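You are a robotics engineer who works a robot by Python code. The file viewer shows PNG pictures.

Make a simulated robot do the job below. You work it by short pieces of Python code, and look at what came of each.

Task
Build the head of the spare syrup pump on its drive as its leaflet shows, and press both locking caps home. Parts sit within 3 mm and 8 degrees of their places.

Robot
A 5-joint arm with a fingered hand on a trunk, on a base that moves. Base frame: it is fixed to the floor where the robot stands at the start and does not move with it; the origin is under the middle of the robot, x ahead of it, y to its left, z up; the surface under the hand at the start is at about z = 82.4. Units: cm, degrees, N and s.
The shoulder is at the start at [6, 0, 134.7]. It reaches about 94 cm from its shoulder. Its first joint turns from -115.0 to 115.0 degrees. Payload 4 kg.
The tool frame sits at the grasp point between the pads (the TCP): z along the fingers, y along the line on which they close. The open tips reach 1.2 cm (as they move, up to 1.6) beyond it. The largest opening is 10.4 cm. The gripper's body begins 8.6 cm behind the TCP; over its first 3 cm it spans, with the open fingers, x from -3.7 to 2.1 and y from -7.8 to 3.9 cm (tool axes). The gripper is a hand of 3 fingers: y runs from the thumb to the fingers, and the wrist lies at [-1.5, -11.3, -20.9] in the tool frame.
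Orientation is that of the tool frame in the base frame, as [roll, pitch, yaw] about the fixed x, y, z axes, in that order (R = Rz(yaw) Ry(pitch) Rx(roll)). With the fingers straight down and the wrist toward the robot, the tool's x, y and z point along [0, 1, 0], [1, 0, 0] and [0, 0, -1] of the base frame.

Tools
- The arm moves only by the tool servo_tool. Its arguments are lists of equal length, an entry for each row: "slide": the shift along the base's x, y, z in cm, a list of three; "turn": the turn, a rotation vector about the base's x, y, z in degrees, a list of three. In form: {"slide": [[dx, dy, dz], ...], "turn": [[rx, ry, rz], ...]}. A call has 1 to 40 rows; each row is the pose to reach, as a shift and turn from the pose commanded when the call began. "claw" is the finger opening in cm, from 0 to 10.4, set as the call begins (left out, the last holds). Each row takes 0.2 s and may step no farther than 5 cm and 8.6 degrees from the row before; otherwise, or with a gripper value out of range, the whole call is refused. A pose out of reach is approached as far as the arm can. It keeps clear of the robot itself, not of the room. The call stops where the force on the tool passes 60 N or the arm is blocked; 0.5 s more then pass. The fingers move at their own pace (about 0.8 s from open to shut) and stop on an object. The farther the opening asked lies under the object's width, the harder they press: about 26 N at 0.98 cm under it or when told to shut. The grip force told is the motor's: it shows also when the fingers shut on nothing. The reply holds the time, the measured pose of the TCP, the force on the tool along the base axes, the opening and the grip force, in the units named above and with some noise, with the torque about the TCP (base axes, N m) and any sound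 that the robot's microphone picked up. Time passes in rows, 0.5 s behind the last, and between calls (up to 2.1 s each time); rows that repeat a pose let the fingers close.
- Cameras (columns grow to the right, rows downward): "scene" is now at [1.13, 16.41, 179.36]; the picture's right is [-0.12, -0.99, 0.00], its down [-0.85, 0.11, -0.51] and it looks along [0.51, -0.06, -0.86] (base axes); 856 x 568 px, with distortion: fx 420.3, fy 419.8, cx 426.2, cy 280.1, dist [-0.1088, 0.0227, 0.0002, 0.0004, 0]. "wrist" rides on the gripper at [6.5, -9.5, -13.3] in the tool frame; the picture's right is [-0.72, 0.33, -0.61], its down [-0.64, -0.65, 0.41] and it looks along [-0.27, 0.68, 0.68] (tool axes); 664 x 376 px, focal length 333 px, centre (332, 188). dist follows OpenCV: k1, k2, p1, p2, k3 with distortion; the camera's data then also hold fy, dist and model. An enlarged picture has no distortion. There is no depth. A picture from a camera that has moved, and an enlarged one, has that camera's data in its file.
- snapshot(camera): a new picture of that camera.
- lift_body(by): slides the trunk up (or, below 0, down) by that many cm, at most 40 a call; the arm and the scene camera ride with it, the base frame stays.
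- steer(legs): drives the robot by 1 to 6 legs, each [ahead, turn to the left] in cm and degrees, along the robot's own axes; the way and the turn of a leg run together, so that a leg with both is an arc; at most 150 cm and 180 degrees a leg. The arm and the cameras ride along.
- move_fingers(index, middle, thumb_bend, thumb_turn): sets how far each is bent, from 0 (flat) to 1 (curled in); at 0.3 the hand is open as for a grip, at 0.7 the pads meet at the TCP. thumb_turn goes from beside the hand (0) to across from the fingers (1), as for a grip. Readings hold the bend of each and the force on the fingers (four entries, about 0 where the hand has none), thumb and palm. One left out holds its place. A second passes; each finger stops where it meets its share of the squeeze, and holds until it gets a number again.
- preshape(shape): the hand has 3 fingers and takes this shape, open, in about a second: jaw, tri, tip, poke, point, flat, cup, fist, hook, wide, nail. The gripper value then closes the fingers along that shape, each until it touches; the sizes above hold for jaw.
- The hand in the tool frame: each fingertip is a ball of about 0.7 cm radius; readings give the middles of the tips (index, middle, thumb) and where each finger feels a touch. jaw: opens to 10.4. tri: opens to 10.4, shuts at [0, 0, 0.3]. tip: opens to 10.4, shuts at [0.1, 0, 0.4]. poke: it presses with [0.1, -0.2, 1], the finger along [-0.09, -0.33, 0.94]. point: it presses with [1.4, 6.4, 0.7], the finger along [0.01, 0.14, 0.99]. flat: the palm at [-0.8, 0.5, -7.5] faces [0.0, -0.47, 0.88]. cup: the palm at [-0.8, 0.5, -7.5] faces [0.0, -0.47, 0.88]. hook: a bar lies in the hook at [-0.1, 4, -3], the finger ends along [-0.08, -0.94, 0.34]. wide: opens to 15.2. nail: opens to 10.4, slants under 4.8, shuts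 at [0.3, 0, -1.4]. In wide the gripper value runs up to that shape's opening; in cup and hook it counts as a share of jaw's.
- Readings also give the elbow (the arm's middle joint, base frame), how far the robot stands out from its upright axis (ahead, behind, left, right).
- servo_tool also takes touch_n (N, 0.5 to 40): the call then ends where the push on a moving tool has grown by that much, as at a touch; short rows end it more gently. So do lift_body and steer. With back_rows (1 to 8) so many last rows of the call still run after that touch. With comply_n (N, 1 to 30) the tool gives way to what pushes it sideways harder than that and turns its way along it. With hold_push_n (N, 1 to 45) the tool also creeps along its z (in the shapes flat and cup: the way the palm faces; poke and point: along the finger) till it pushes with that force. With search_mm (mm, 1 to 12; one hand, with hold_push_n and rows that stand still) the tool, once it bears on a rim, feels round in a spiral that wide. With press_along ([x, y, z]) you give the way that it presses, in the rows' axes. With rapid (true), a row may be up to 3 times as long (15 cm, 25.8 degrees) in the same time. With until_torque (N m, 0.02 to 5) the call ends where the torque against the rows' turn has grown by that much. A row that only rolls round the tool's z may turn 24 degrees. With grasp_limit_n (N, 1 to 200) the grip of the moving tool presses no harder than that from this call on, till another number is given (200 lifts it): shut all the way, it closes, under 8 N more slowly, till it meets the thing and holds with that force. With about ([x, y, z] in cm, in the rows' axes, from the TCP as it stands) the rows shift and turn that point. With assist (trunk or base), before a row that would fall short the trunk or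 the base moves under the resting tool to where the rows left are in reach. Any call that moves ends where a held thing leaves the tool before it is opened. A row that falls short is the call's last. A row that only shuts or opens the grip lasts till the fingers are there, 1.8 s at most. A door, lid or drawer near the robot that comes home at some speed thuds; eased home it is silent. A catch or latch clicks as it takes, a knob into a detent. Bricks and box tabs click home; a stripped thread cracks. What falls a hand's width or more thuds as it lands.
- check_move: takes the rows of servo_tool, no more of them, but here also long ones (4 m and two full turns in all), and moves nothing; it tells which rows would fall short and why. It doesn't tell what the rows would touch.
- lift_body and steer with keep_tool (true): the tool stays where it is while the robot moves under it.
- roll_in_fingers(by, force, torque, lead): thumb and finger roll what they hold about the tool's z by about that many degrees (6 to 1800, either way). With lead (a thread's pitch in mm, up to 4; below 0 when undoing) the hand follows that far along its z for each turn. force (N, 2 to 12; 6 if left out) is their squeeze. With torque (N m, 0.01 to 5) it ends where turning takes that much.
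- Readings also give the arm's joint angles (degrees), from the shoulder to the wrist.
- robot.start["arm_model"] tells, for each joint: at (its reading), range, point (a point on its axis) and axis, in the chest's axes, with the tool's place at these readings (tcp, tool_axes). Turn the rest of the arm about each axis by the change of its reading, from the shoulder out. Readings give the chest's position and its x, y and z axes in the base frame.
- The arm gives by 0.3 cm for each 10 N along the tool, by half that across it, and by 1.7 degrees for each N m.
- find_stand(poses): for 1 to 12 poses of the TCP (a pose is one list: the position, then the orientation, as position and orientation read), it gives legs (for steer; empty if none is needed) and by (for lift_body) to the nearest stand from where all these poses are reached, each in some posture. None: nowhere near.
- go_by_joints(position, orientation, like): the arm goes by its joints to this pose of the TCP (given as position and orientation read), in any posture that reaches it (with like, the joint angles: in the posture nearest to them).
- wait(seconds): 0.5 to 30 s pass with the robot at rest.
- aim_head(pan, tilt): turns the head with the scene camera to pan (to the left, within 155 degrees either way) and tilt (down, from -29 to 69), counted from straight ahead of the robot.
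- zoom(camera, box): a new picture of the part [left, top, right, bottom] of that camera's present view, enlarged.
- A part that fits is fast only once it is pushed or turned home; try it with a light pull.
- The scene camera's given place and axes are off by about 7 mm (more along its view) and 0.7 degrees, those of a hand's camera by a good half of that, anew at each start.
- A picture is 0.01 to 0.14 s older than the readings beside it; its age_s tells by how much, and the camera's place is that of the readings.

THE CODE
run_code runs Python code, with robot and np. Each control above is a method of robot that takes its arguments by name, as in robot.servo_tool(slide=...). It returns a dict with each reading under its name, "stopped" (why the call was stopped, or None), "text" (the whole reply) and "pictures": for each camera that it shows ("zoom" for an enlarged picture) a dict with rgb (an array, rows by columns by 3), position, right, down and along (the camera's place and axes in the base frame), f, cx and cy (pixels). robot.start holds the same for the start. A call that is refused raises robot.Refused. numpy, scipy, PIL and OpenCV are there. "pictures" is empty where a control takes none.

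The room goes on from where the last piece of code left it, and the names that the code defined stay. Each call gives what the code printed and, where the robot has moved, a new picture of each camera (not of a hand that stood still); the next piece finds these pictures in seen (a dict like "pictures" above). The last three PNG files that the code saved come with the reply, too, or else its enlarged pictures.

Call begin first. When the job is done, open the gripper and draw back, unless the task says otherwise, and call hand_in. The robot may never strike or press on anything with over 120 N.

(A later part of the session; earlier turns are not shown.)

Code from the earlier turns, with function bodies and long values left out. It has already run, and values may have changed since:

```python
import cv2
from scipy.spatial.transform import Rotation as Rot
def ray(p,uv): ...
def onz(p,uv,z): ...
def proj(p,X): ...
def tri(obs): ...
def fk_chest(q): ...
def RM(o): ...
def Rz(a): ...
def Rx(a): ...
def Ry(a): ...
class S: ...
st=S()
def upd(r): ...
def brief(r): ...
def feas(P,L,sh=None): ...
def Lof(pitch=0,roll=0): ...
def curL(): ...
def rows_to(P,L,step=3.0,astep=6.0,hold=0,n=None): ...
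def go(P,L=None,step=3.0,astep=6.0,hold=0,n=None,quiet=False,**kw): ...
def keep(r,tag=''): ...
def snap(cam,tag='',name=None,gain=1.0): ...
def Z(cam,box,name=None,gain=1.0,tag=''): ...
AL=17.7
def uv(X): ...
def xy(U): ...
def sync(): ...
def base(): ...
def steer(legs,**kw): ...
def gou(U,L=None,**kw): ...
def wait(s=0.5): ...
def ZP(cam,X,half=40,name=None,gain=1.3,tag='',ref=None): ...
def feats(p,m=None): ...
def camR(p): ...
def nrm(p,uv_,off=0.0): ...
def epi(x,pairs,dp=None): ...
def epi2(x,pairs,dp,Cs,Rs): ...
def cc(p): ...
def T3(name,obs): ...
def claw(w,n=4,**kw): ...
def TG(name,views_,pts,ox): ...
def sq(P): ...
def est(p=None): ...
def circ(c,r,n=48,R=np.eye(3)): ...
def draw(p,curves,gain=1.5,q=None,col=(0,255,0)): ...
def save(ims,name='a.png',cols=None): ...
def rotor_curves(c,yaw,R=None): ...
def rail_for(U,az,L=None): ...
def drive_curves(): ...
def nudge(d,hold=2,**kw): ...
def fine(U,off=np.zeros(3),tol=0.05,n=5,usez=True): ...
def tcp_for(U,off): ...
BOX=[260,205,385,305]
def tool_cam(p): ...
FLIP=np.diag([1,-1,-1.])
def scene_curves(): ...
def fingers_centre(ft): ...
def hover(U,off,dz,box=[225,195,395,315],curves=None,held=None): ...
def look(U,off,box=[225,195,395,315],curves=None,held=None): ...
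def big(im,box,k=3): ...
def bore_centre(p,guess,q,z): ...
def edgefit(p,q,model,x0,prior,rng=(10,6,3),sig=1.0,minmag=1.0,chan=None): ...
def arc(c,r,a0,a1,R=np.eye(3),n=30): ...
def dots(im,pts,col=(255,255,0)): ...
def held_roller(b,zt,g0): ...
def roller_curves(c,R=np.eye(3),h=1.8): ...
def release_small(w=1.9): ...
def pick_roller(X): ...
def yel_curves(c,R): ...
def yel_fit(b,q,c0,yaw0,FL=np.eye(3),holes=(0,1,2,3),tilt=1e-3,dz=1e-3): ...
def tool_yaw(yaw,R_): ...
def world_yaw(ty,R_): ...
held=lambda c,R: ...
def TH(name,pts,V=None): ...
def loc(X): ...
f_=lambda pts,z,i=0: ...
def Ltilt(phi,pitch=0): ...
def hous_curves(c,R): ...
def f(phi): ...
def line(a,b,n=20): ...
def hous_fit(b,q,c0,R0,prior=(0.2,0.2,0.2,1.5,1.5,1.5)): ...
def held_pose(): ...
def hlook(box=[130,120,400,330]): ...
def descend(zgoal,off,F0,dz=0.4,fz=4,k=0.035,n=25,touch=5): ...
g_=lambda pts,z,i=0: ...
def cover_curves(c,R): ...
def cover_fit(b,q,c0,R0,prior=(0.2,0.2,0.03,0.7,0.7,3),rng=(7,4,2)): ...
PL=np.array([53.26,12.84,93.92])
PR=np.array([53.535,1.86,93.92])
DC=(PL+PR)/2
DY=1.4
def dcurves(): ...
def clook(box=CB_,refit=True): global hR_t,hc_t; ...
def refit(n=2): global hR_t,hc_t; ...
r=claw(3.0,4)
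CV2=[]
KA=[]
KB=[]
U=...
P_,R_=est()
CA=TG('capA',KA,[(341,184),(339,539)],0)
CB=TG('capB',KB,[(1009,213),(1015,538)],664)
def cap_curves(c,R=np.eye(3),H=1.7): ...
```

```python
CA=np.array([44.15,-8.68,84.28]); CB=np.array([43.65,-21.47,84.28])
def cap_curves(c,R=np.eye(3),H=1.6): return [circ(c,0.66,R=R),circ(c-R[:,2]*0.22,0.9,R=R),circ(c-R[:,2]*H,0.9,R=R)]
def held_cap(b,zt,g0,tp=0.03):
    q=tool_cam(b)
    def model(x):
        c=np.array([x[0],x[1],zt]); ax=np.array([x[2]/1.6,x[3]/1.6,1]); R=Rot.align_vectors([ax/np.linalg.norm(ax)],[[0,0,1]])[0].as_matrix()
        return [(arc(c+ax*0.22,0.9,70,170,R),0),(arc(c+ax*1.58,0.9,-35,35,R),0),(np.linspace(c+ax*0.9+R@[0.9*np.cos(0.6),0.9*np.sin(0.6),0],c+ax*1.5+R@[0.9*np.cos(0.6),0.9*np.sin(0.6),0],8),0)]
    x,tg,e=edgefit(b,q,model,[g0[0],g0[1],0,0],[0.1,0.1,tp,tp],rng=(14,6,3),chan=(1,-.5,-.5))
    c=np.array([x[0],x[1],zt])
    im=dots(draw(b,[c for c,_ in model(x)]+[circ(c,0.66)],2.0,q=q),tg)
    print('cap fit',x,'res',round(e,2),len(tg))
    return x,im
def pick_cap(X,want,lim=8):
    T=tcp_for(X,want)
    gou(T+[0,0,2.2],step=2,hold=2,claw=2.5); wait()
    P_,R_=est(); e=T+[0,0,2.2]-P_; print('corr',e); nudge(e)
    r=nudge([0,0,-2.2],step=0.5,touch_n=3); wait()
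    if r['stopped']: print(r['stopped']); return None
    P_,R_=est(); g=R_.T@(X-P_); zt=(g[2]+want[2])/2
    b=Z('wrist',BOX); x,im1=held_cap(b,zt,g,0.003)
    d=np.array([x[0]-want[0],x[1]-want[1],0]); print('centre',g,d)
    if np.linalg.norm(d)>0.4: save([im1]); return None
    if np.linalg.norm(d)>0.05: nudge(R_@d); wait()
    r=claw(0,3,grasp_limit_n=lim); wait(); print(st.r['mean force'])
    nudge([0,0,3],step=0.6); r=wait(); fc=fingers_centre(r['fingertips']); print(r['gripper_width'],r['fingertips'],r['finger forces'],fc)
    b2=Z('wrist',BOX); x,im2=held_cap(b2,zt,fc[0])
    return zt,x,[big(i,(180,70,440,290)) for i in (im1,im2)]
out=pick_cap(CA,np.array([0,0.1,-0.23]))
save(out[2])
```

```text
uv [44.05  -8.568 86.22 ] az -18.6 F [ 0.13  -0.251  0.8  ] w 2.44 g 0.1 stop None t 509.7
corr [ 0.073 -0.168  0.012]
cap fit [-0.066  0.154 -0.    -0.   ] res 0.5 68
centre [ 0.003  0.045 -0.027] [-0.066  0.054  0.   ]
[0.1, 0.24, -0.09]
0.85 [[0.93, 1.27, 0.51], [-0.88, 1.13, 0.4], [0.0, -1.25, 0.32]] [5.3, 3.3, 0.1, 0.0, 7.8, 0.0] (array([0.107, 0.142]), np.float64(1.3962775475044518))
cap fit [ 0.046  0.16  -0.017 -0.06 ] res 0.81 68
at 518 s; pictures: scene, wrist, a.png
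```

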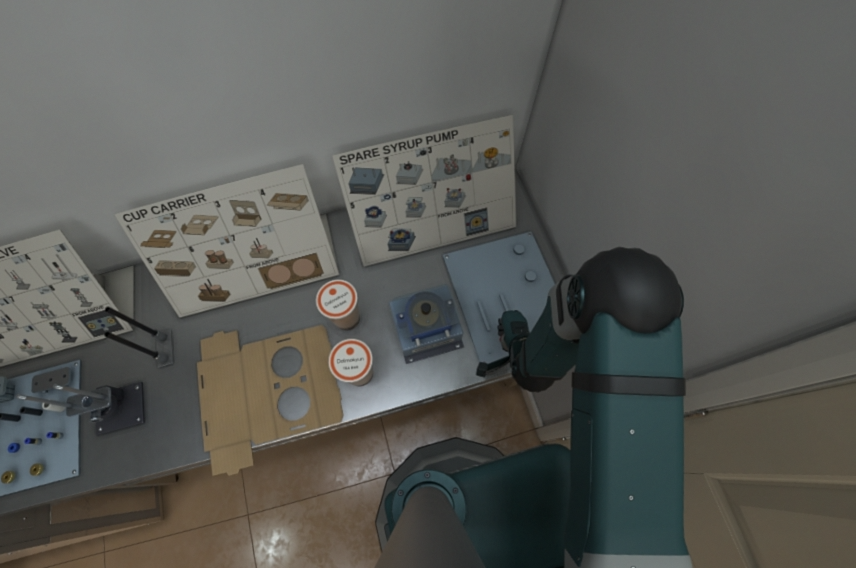

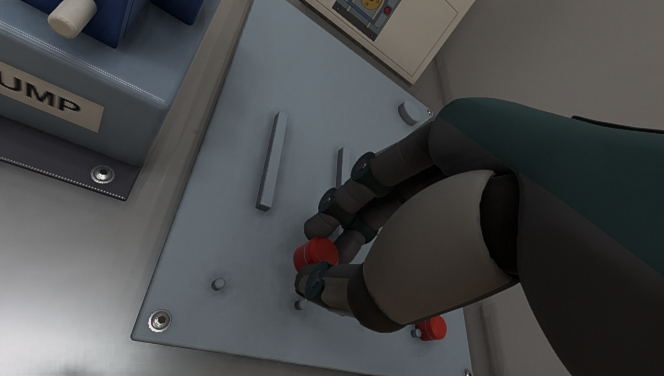

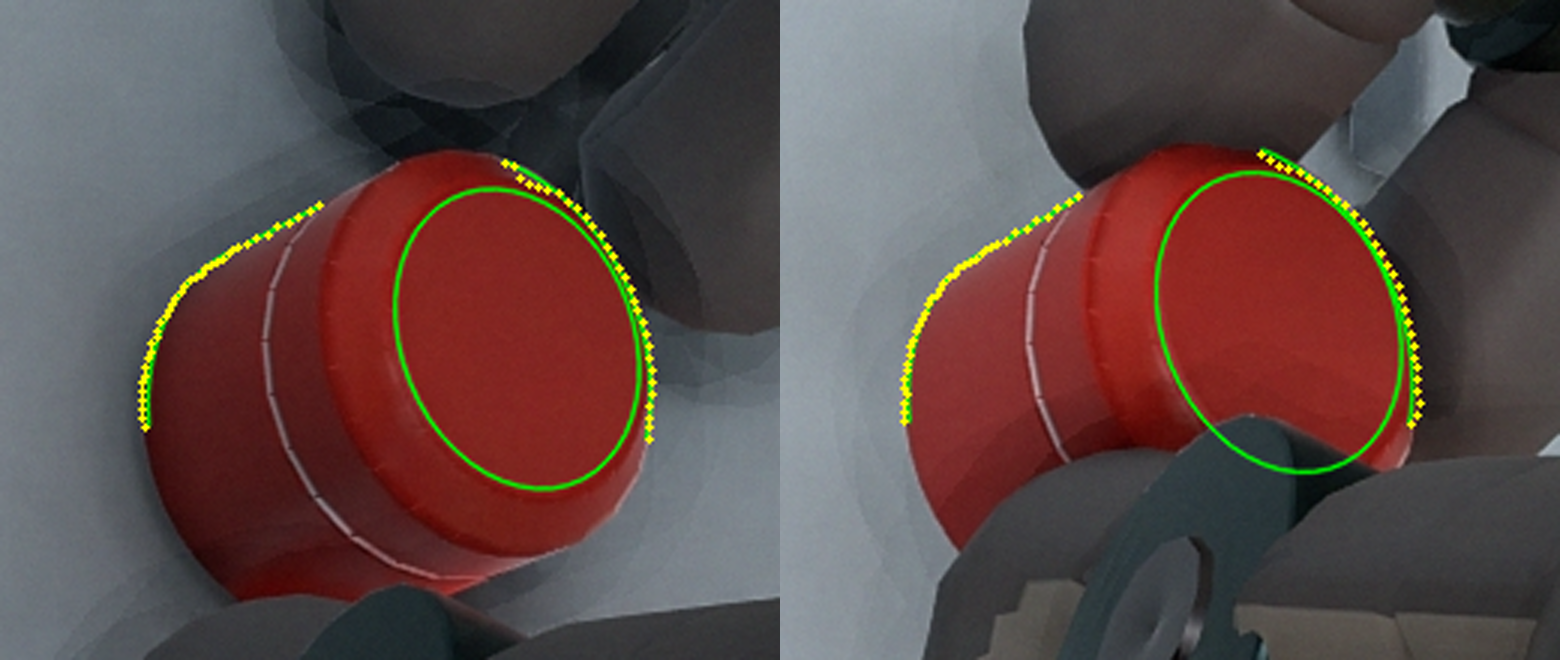

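```python
zt=-0.17; off=np.array([0.055,0.08,zt])
def top_curves(): return [circ(PL,0.31),circ(PR,0.31),circ([PL[0],PL[1],92.93],0.47),circ([PR[0],PR[1],92.93],0.47),arc([DC[0],DC[1],92.63],4.55,-90,90,Rz(DY)),arc([DC[0],DC[1],92.63],3.8,-90,90,Rz(DY)),circ([DC[0],DC[1],94.74],0.95)]
U=uv(st.cP); gou([U[0]+1,U[1],100.5])
gou(tcp_for(PL,off)+[0,0,6.5])
a0,im0=hover(PL,off,4.0,curves=top_curves(),held=cap_curves)
a,im=hover(PL,off,2.1,curves=top_curves(),held=cap_curves)
b2=Z('wrist',BOX); x_,im2=held_cap(b2,zt,[0.06,0.12]); print(fingers_centre(st.r['fingertips']))
save([im0,im,draw(a,[],1.7)])
```

```text
uv [ 45.338  -8.843 100.58 ] az -18.4 F [0.343 0.416 0.1  ] w 0.84 g 8.2 stop None t 520.0
uv [ 53.097  12.939 100.53 ] az 7.7 F [-0.255  0.186  0.3  ] w 0.84 g 7.8 stop None t 522.0
uv [52.985 13.048 98.06 ] az 7.8 F [-0.446  0.247 -0.3  ] w 0.86 g 8.3 stop None t 523.5
held - target [-0.18   0.309  4.31 ]
uv [53.027 13.046 96.04 ] az 7.9 F [-0.641  0.624  0.2  ] w 0.86 g 8.1 stop None t 525.3
held - target [-0.124  0.24   2.295]
cap fit [ 0.038  0.096  0.003 -0.013] res 0.74 68
(array([0.115, 0.122]), np.float64(1.376874299344225))
at 526 s; pictures: scene, wrist, a.png
```

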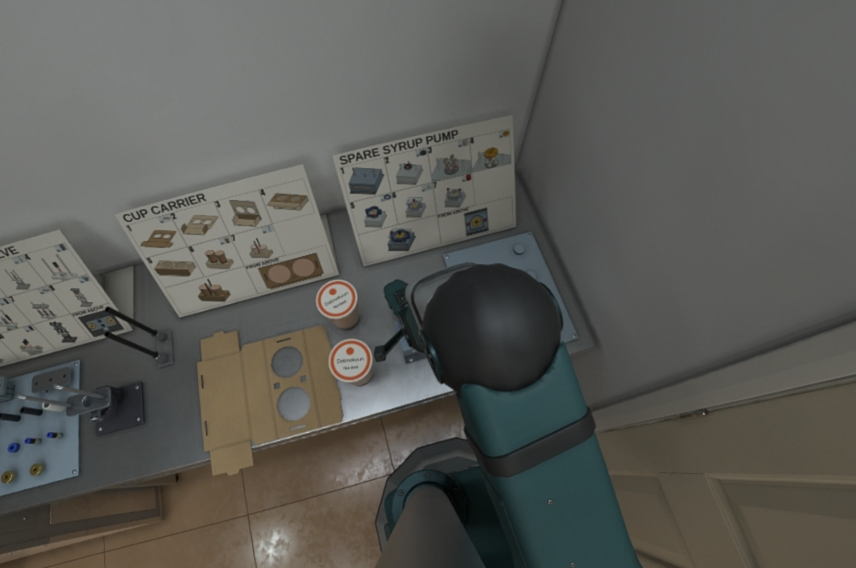

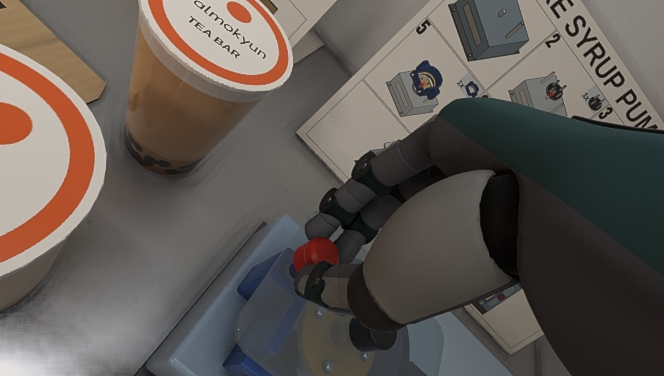

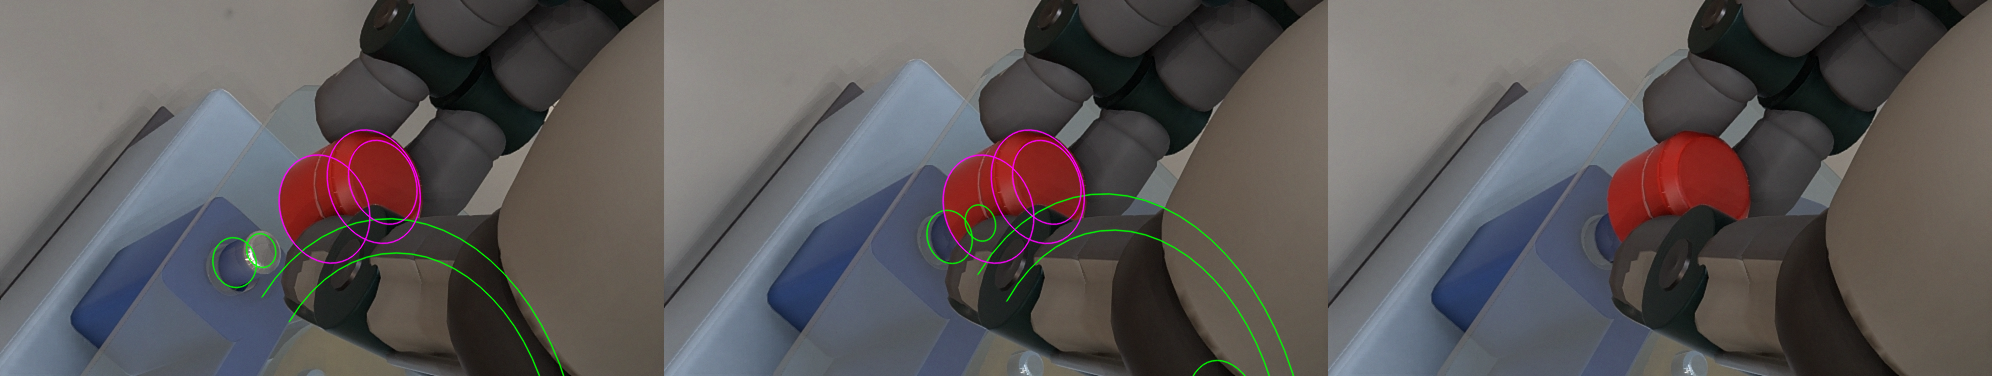

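```python
nudge([0.15,-0.26,-0.3]); wait()
a0,im0=look(PL,off,curves=top_curves(),held=cap_curves)
r=nudge([0,0,-1.5],step=0.1,hold=0,touch_n=2.5); print(r['text']); wait()
a,im=look(PL,off,curves=top_curves(),held=cap_curves)
print(st.r['mean force'])
save([im0,im,draw(a,[],1.7)])
```

```text
held - target [-0.01  -0.086  2.017]
time: 531.0
position: [46.97, 28.36, 94.36]
orientation: [180.0, -0.2, 114.8]
contact_force: [-1.4, 1.9, 1.1]
ft_torque: [0.01, -0.04, 0.0]
gripper_width: 0.91
grasp_force: 8.3
shape: tri
bend: [0.64, 0.68, 0.66, 1.0]
finger forces: [6.3, 2.0, 0.1, 0.0, 7.9, 0.0]
fingertips: [[0.96, 1.3, 0.5], [-0.97, 0.97, 0.43], [0.0, -1.16, 0.24]]
touch: [[0.68, 0.85, 0.45], [-0.45, 0.64, 0.38], [-0.08, -0.7, 0.28]]
joint angles: [-97.3, 58.4, 0.0, 110.0, 0.0, -25.4, 0.3]
elbow: [27.41, 17.41, 149.38]
joints allow a turn about the tool's z of: [0.0, 0.0]
trunk travel left (down, up): [-86.0, 13.0]
robot x, y, heading: [-2.66, 10.07, -72.2]
stands out: [28.6, 28.6, 57.7, 32.6]
chest position: [-2.28, 10.17, 134.62]
chest axes: [[0.3049, -0.9524, 0.0002], [0.9524, 0.3049, -0.0001], [0.0001, 0.0003, 1.0]]
head pan, tilt: [75.0, 66.1]
stopped in row 15: the force on the tool changed by as much as was asked; the commanded pose now lies on the row's line, as far along as the tool got
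held - target [ 0.119 -0.068  0.654]
[-0.42, 2.34, 0.37]
at 531 s; pictures: scene, wrist, a.png
```

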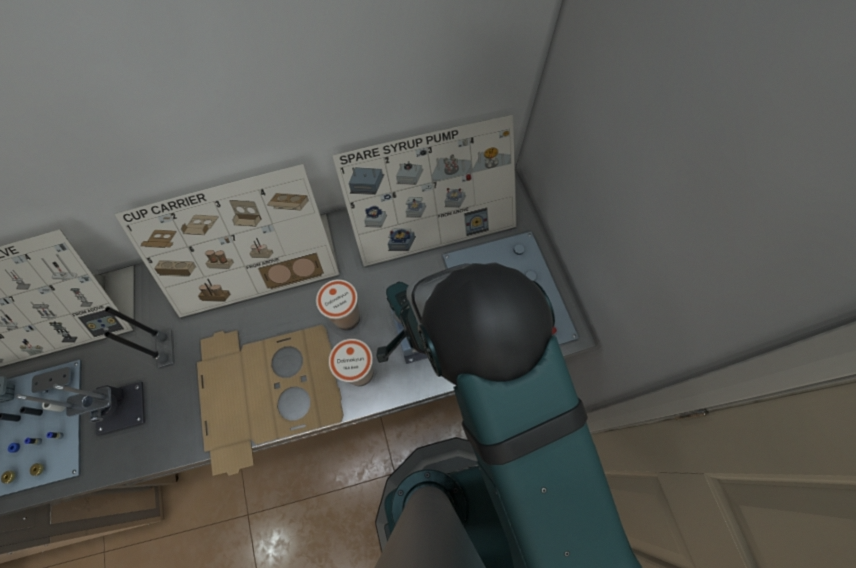

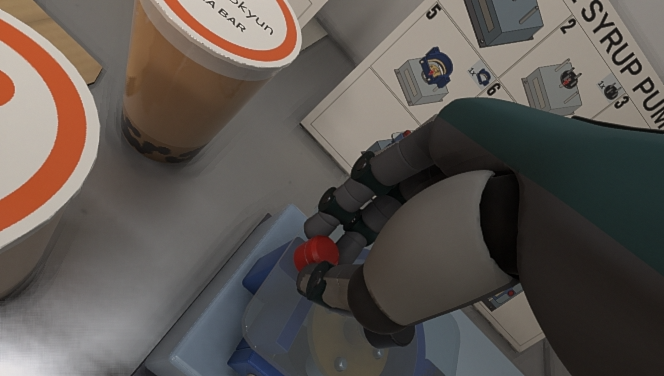

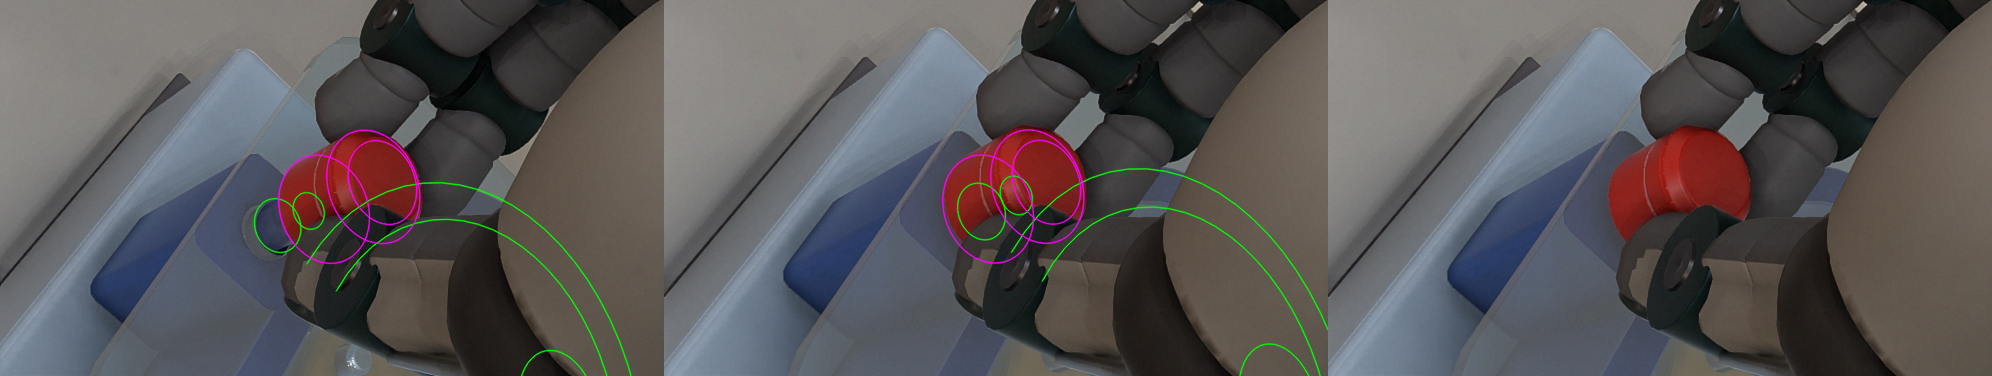

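```python
nudge([0.0,0.08,0],hold=1)
r=claw(2.3,4); print(r['gripper_width'],r['finger forces'],r.get('sound'))
nudge([0,0,3],step=0.7,hold=0); U=uv(st.cP); gou([U[0],U[1],101])
gou([50,7,102],hold=2); wait(); chk=ZP('wrist',xy(PL),70)
gou([44.5,-21,101])
out=pick_cap(CB,np.array([0,0.1,-0.12]))
save([draw(chk,cap_curves(np.array([PL[0],PL[1],94.53])),1.7),draw(chk,[],1.7)],'b.png')
if out: save(out[2])
```

```text
2.3 [0.0, 0.0, 0.0, 0.0, 0.0, 0.1] None
uv [ 53.223  12.773 101.25 ] az 7.5 F [-0.594 -0.545 -0.8  ] w 2.3 g 0.1 stop None t 535.9
uv [ 49.893   6.813 101.93 ] az 1.0 F [ 0.229 -0.598  0.4  ] w 2.3 g 0.1 stop None t 537.2
uv [ 44.57  -20.753 100.73 ] az -31.7 F [ 0.983 -0.209 -0.1  ] w 2.3 g 0.0 stop None t 540.1
uv [ 43.436 -21.546  86.38 ] az -33.1 F [-0.853 -0.043 -0.5  ] w 2.45 g 0.0 stop None t 542.1
corr [ 0.097  0.189 -0.079]
cap fit [-0.335  0.351  0.    -0.   ] res 0.72 68
centre [-0.224  0.154 -0.082] [-0.335  0.251  0.   ]
at 545 s; pictures: scene, wrist, a.png, b.png
```

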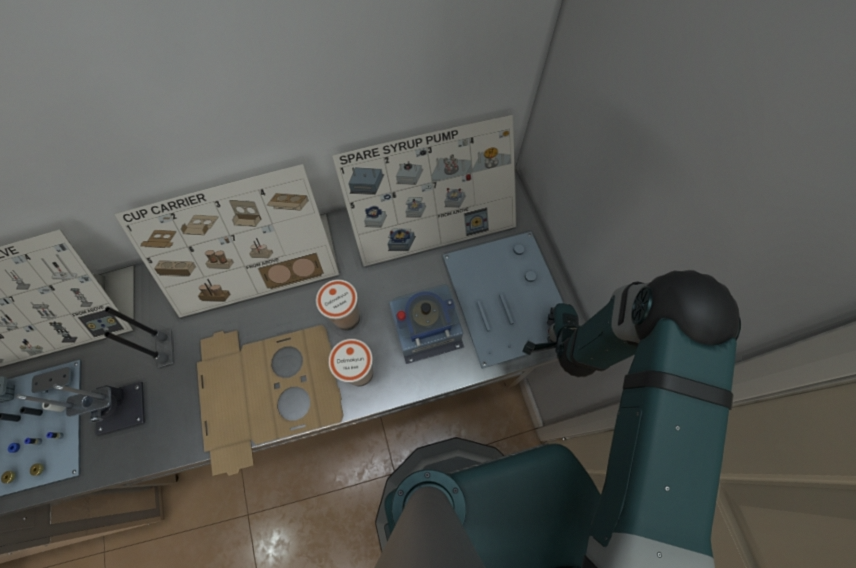

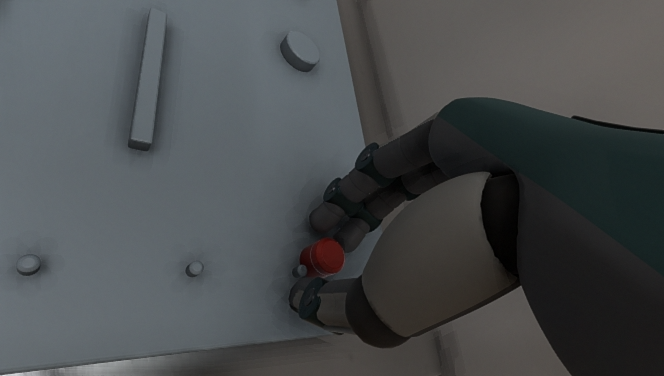

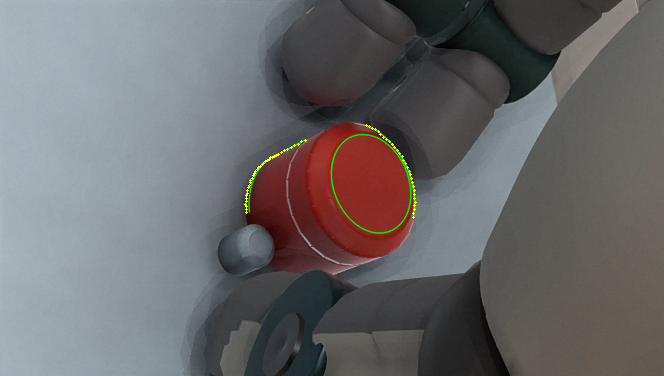

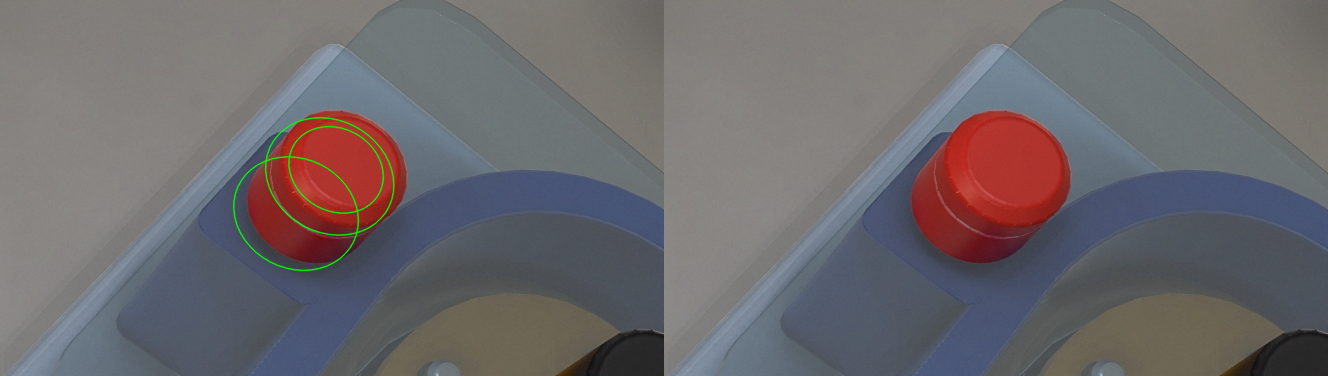

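```python
P_,R_=est(); nudge(R_@np.array([-0.26,0.13,-0.08])); wait()
P_,R_=est(); g=R_.T@(CB-P_); print(g); zt=-0.13
b=Z('wrist',BOX); x,im1=held_cap(b,zt,g,0.003)
d=np.array([x[0],x[1]-0.12,0])
if 0.08<np.linalg.norm(d)<0.3: nudge(R_@d*0.8); wait()
r=claw(0,3,grasp_limit_n=8); wait(); print(st.r['mean force'],st.r['finger forces'],st.r['touch'])
nudge([0,0,3],step=0.5); r=wait(); fc=fingers_centre(r['fingertips']); print(r['gripper_width'],r['fingertips'],r['finger forces'],fc)
b2=Z('wrist',BOX); x,im2=held_cap(b2,zt,fc[0])
save([big(i,(180,70,440,290)) for i in (im1,im2)])
```

```text
[ 0.133 -0.061 -0.143]
cap fit [ 0.067  0.106 -0.    -0.   ] res 0.51 68
[0.27, -0.26, 0.4] [3.5, 2.7, 0.1, 0.1, 5.7, 0.1] [[0.7, 0.92, 0.6], [-0.59, 0.67, 0.36], [0.0, -0.7, 0.31]]
0.9 [[0.9, 1.31, 0.43], [-0.82, 0.99, 0.39], [-0.09, -1.31, 0.35]] [4.7, 2.8, 0.0, 0.0, 7.0, 0.1] (array([0.243, 0.061]), np.float64(1.4111306319088666))
cap fit [ 0.111  0.126 -0.118 -0.023] res 0.64 68
at 551 s; pictures: scene, wrist, a.png
```

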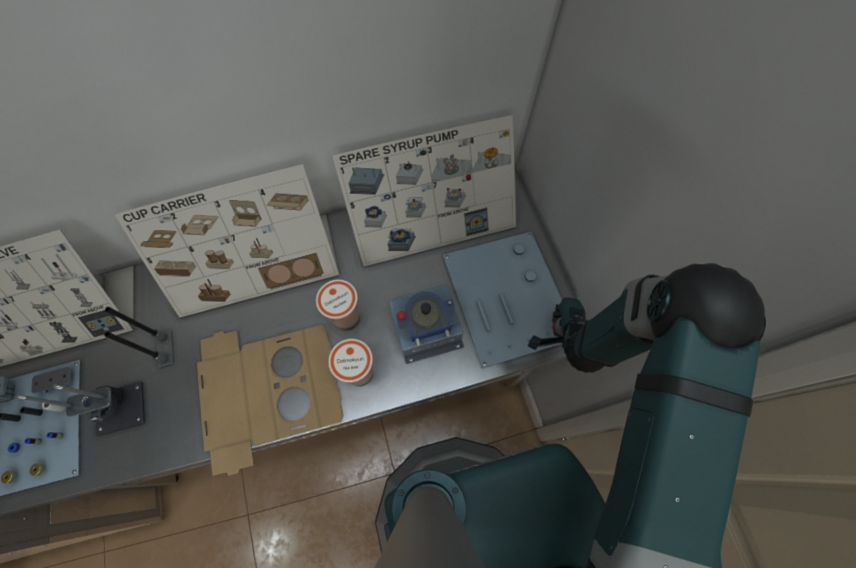

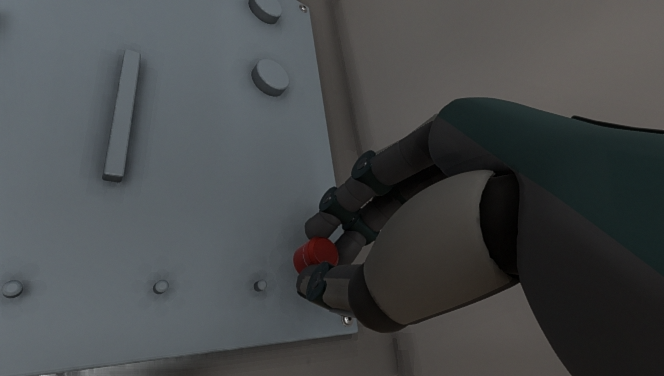

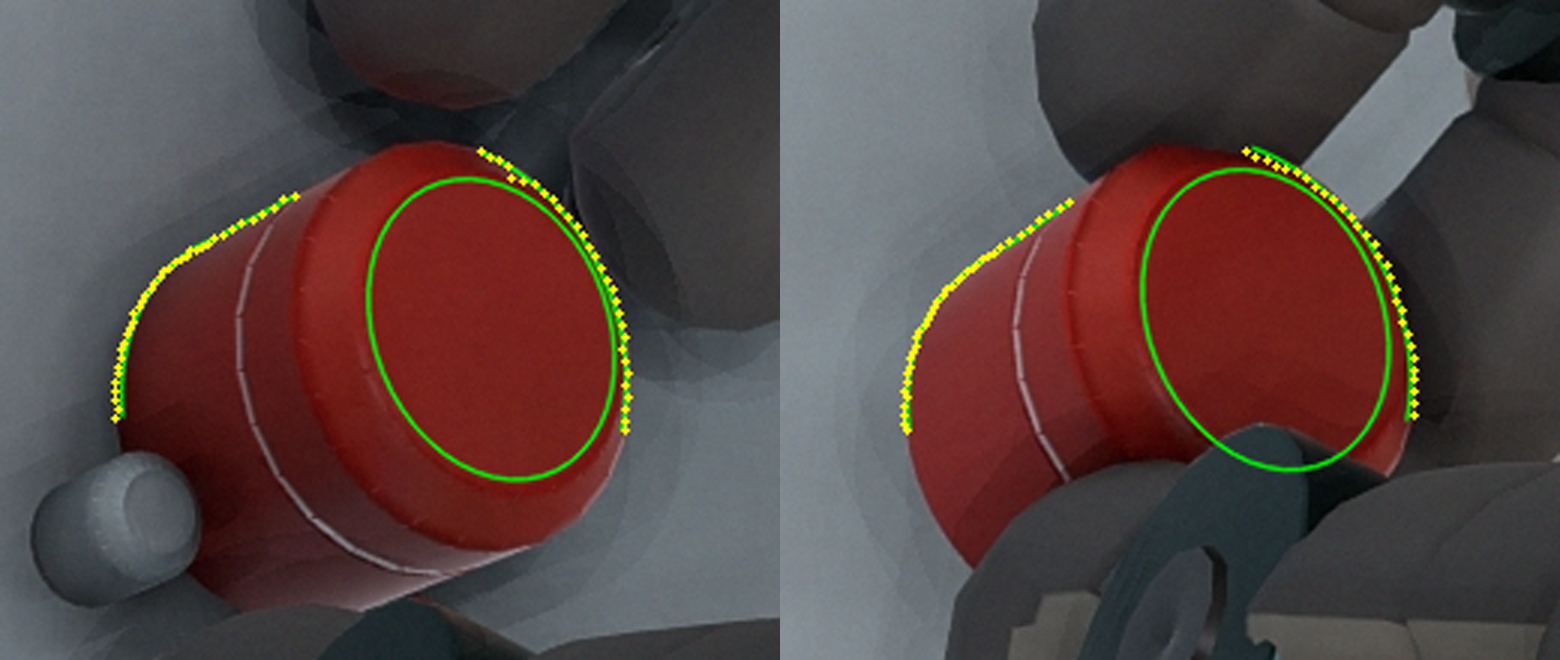

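```python
zt=-0.18
U=uv(st.cP); gou([U[0]+1,U[1],100.5])
gou([PR[0],PR[1],100],Ltilt(-3.0)[0],hold=1); wait()
b2=Z('wrist',BOX); x,im2=held_cap(b2,zt,[0.13,0.08]); print(fingers_centre(st.r['fingertips']))
off=np.array([x[0]+x[2],x[1]+x[3],zt+1.6])
ax=np.array([x[2],x[3],1.6]);ax/=np.linalg.norm(ax); RC=Rot.align_vectors([ax],[[0,0,1]])[0].as_matrix()
print('cap axis in table frame',Rz(-AL)@st.R@ax)
heldc=lambda c,R: cap_curves(c+1.6*(R@FLIP@RC@FLIP)[:,2],R@FLIP@RC@FLIP)
a0,im0=hover(PR,off,2.4,curves=top_curves(),held=heldc)
a,im=hover(PR,off,0.6,curves=top_curves(),held=heldc)
save([im0,im,draw(a,[],1.7)])
```

```text
uv [ 44.712 -21.46  100.55 ] az -32.3 F [ 0.442  0.069 -0.5  ] w 0.9 g 7.7 stop None t 552.4
uv [53.516  1.752 99.9  ] az -4.7 F [ 0.229 -0.598  0.2  ] w 0.9 g 7.9 stop None t 554.6
cap fit [ 0.124  0.114 -0.088 -0.05 ] res 0.54 68
(array([0.177, 0.041]), np.float64(1.3768548493734696))
cap axis in table frame [-0.033  0.003 -0.999]
uv [53.348  1.817 97.78 ] az -4.7 F [-0.03  -0.095 -0.3  ] w 0.9 g 7.7 stop None t 556.6
held - target [-0.084  0.012  2.497]
uv [53.444  1.691 96.   ] az -4.8 F [ 0.026  0.411 -0.2  ] w 0.9 g 7.5 stop None t 558.7
held - target [-0.096 -0.033  0.678]
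at 559 s; pictures: scene, wrist, a.png
```

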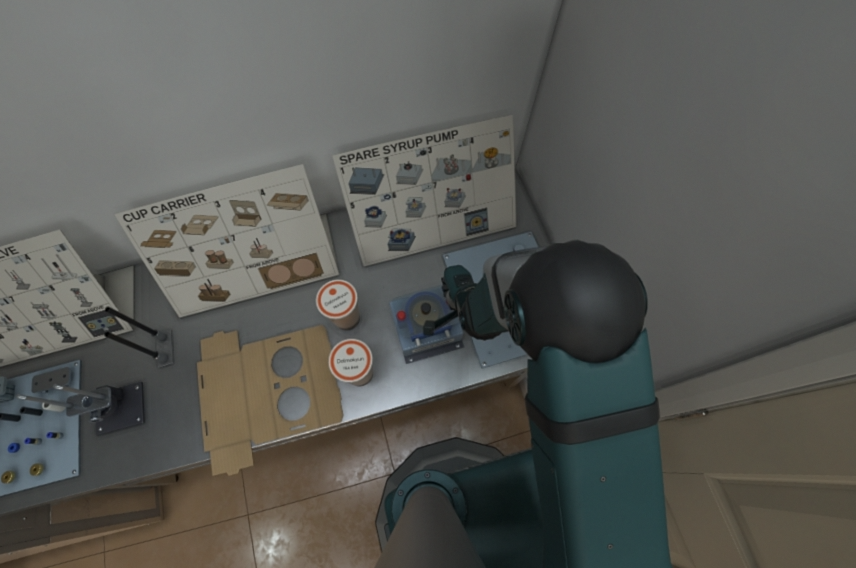

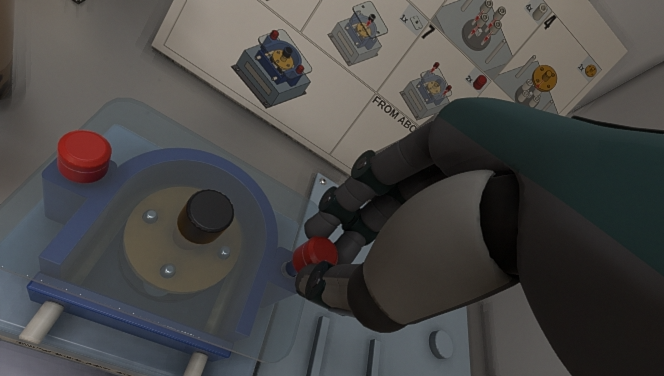

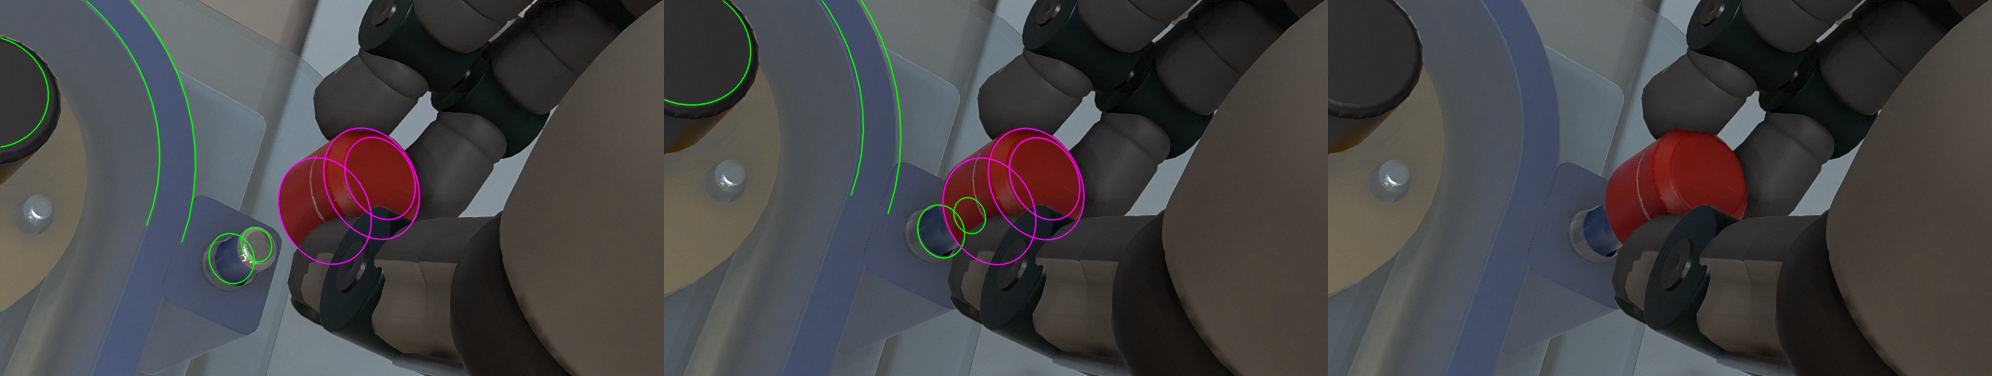

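```python
nudge([0.07,0.03,-0.2]); wait()
r=nudge([0,0,-1.4],step=0.1,hold=0,touch_n=2.5); brief(r); wait()
a,im=look(PR,off,curves=top_curves(),held=heldc)
print(st.r['mean force'],st.r['finger forces'])
save([im,draw(a,[],1.7)])
```

```text
t 563.9 P [50.51, 17.82, 94.36] O [180.0, -2.9, 99.1] F [-0.3, 0.6, 1.3] T [-0.01, -0.02, -0.03] w 0.91 g 8.1 stop None
held - target [ 0.062 -0.033 -1.015]
[0.35, -0.56, 1.15] [6.4, 2.9, 0.1, 0.0, 7.8, 0.0]
at 564 s; pictures: scene, wrist, a.png
```

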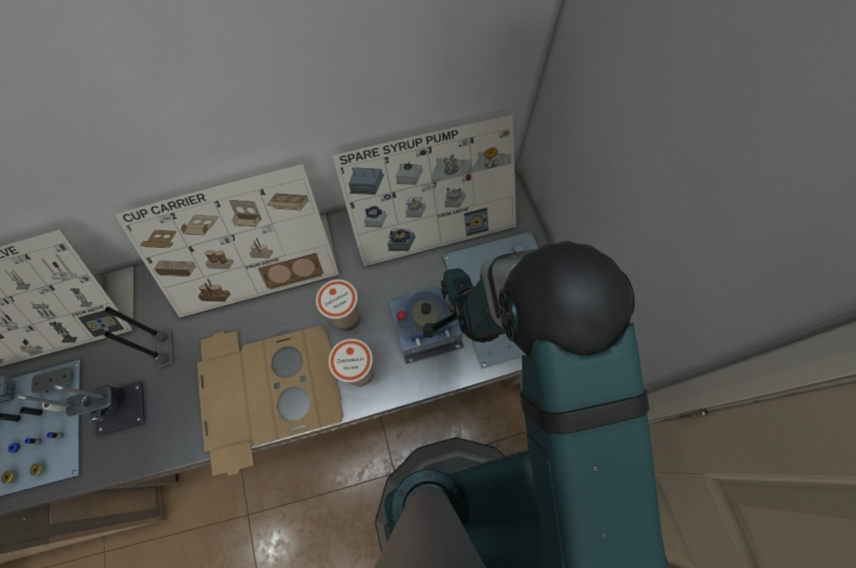

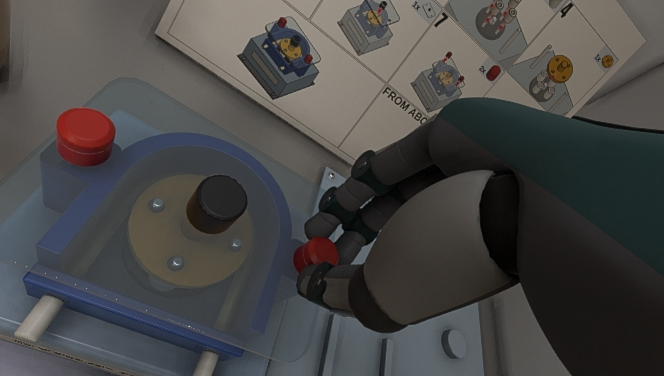

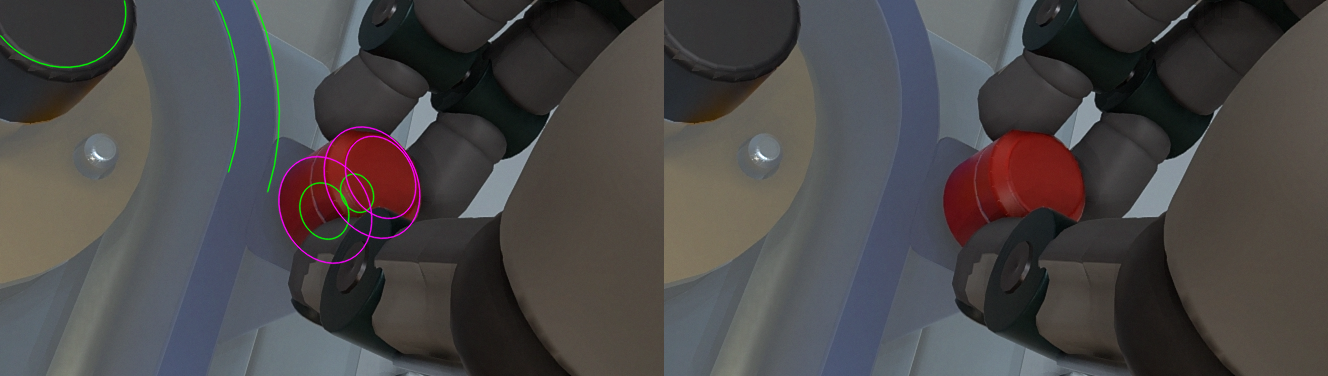

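```python
r=claw(2.3,4); print(r['gripper_width'],r['finger forces'])
nudge([0,0,3],step=0.7,hold=0); U=uv(st.cP); gou([U[0],U[1],101],Lof(0,0))
def sideviews():
    out=[]
    for U,pi,ro,X in [([45,1.5,101],28,10,PR),([45,8,102],28,-5,PL)]:
        gou(U,Lof(pi,ro),hold=2); wait(); out.append(ZP('wrist',xy(X),55))
    return out
S_,T_,R=rows_to(xy([45,1.5,101]),Lof(28,10)); print(robot.check_move(slide=S_,turn=T_)['text'])
```

```text
2.35 [0.0, 0.1, 0.1, 0.0, 0.1, 0.0]
uv [ 53.592   1.76  100.91 ] az -4.4 F [1.123 1.216 0.6  ] w 2.35 g 0.0 stop None t 568.1
every row is in reach
fingertips at the last pose, as now bent (base frame): [[44.2, 16.0, 101.7], [44.4, 14.3, 101.4], [40.8, 15.0, 99.9]]
at 568 s; pictures: scene, wrist
```

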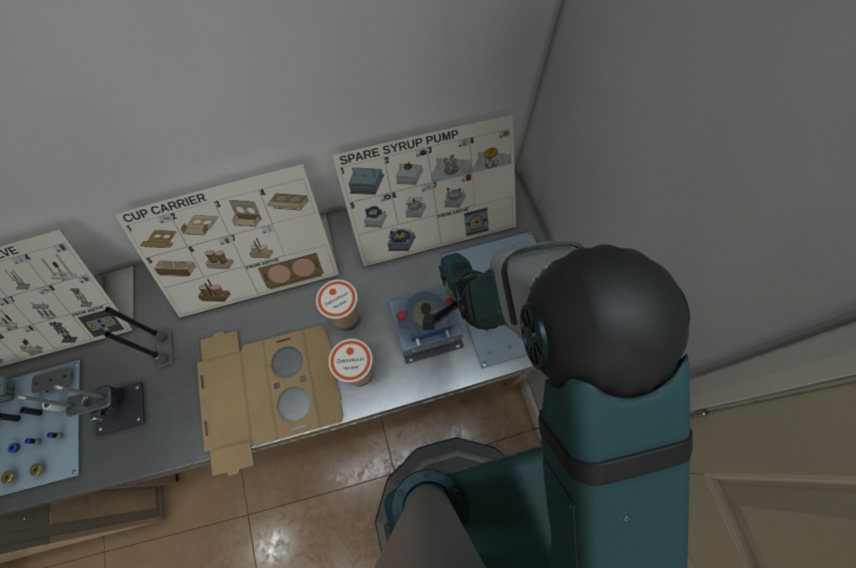

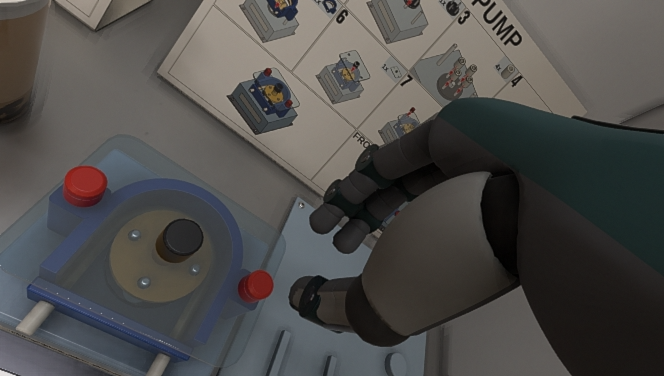

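```python
def ok(U,L):
    S_,T_,R=rows_to(xy(U),L); t=robot.check_move(slide=S_,turn=T_)['text']; 
    if not t.startswith('every'): print(t)
    return t.startswith('every')
def sideviews():
    gou([45,2,101],Lof(15,5))
    U,L=[44.5,2,97],Lof(24,10)
    if ok(U,L): gou(U,L,hold=2)
    wait(); ref=snap('wrist')
    out=[ZP('wrist',xy(X),55,ref=ref) for X in (PL,PR)]
    gou([45,2,101],Lof(15,5))
    return out
sv0=sideviews()
def capim(svs): return [draw(p,cap_curves(np.array([X[0],X[1],94.53])),1.7) for p,X in zip(svs,(PL,PR))]+[draw(p,[],1.7) for p in svs]
save(capim(sv0),cols=2)
```

```text
uv [ 44.934   2.129 101.24 ] az -5.1 F [ 0.377  0.195 -0.2  ] w 2.35 g 0.0 stop None t 569.1
uv [44.282  1.928 97.24 ] az -6.0 F [-0.754 -0.389  0.5  ] w 2.35 g 0.1 stop None t 570.0
uv [ 44.771   1.782 101.   ] az -5.7 F [ 0.191 -0.061 -0.4  ] w 2.35 g 0.0 stop None t 571.4
at 571 s; pictures: scene, wrist, a.png
```

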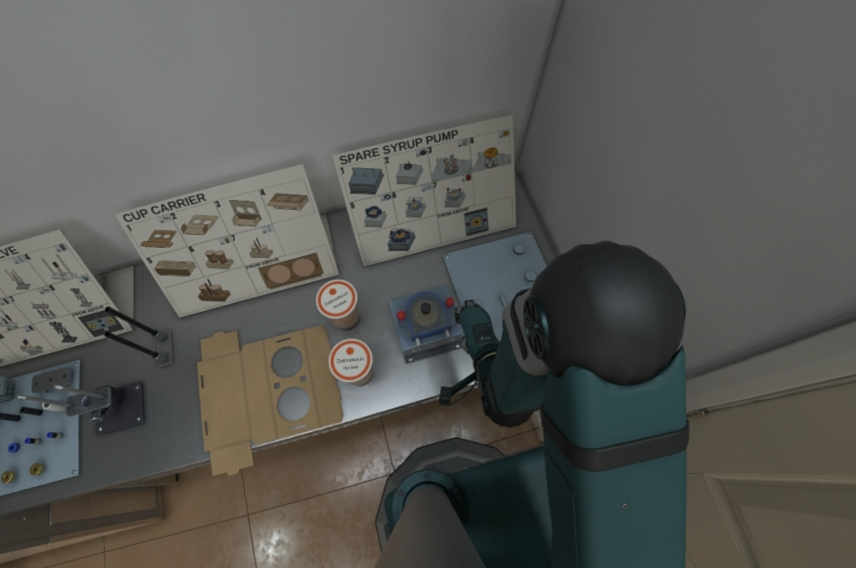

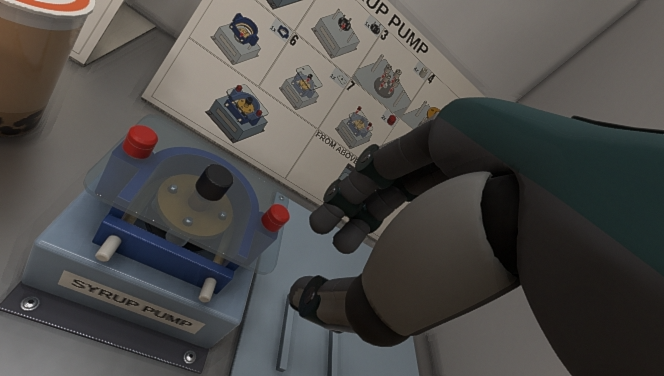

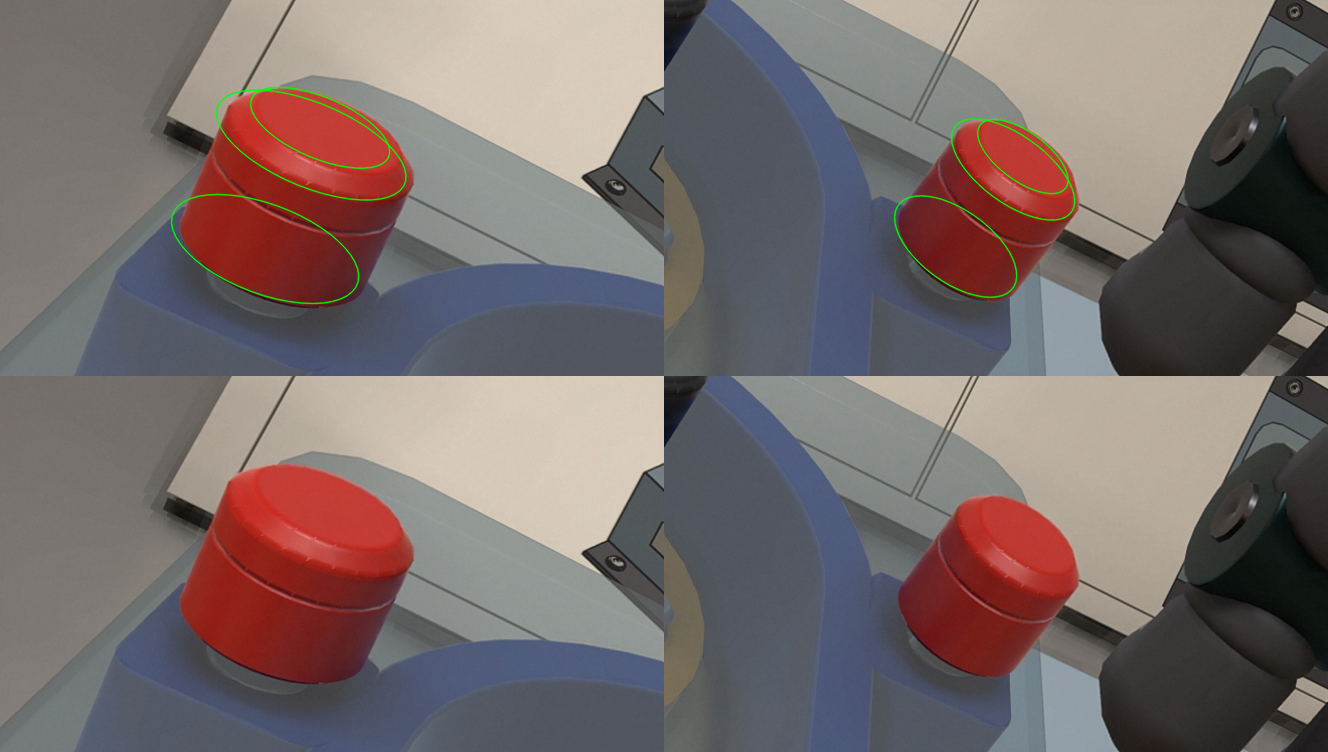

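```python
gou([50,1.9,101],Lof(19,0))
r=upd(robot.preshape(shape='poke')); print(r['fingertips'],r['bend'])
tip=np.array(r['fingertips'][0]); 
def above(X,dz): return tcp_for(np.array([X[0],X[1],94.53+0.6+dz]),tip)
gou(above(PR,3),hold=1); gou(above(PR,0.7),step=0.8,hold=2,touch_n=3); wait()
P_,R_=est(); print(P_+R_@tip-PR)
a=Z('wrist',[230,190,400,320]); b=ZP('scene',xy(PR),45)
cv=cap_curves(np.array([PR[0],PR[1],94.53]))
save([draw(a,cv,1.8),draw(b,cv,1.6)])
```

```text
uv [ 49.721   1.735 101.19 ] az -4.9 F [0.659 0.42  0.5  ] w 2.35 g 0.0 stop None t 572.2
[[0.14, 0.52, 0.51], [-0.87, -0.35, -4.19], [1.23, 0.08, -3.79]] [0.67, 0.89, 1.0, 0.92]
uv [52.781  1.651 98.55 ] az -4.7 F [-0.533 -0.355  0.8  ] w 0.0 g 0.2 stop None t 574.7
uv [52.846  1.494 96.21 ] az -4.8 F [ 0.118  0.697 -0.2  ] w 0.0 g 0.0 stop None t 576.2
[-0.049 -0.232  2.007]
at 577 s; pictures: scene, wrist, a.png
```

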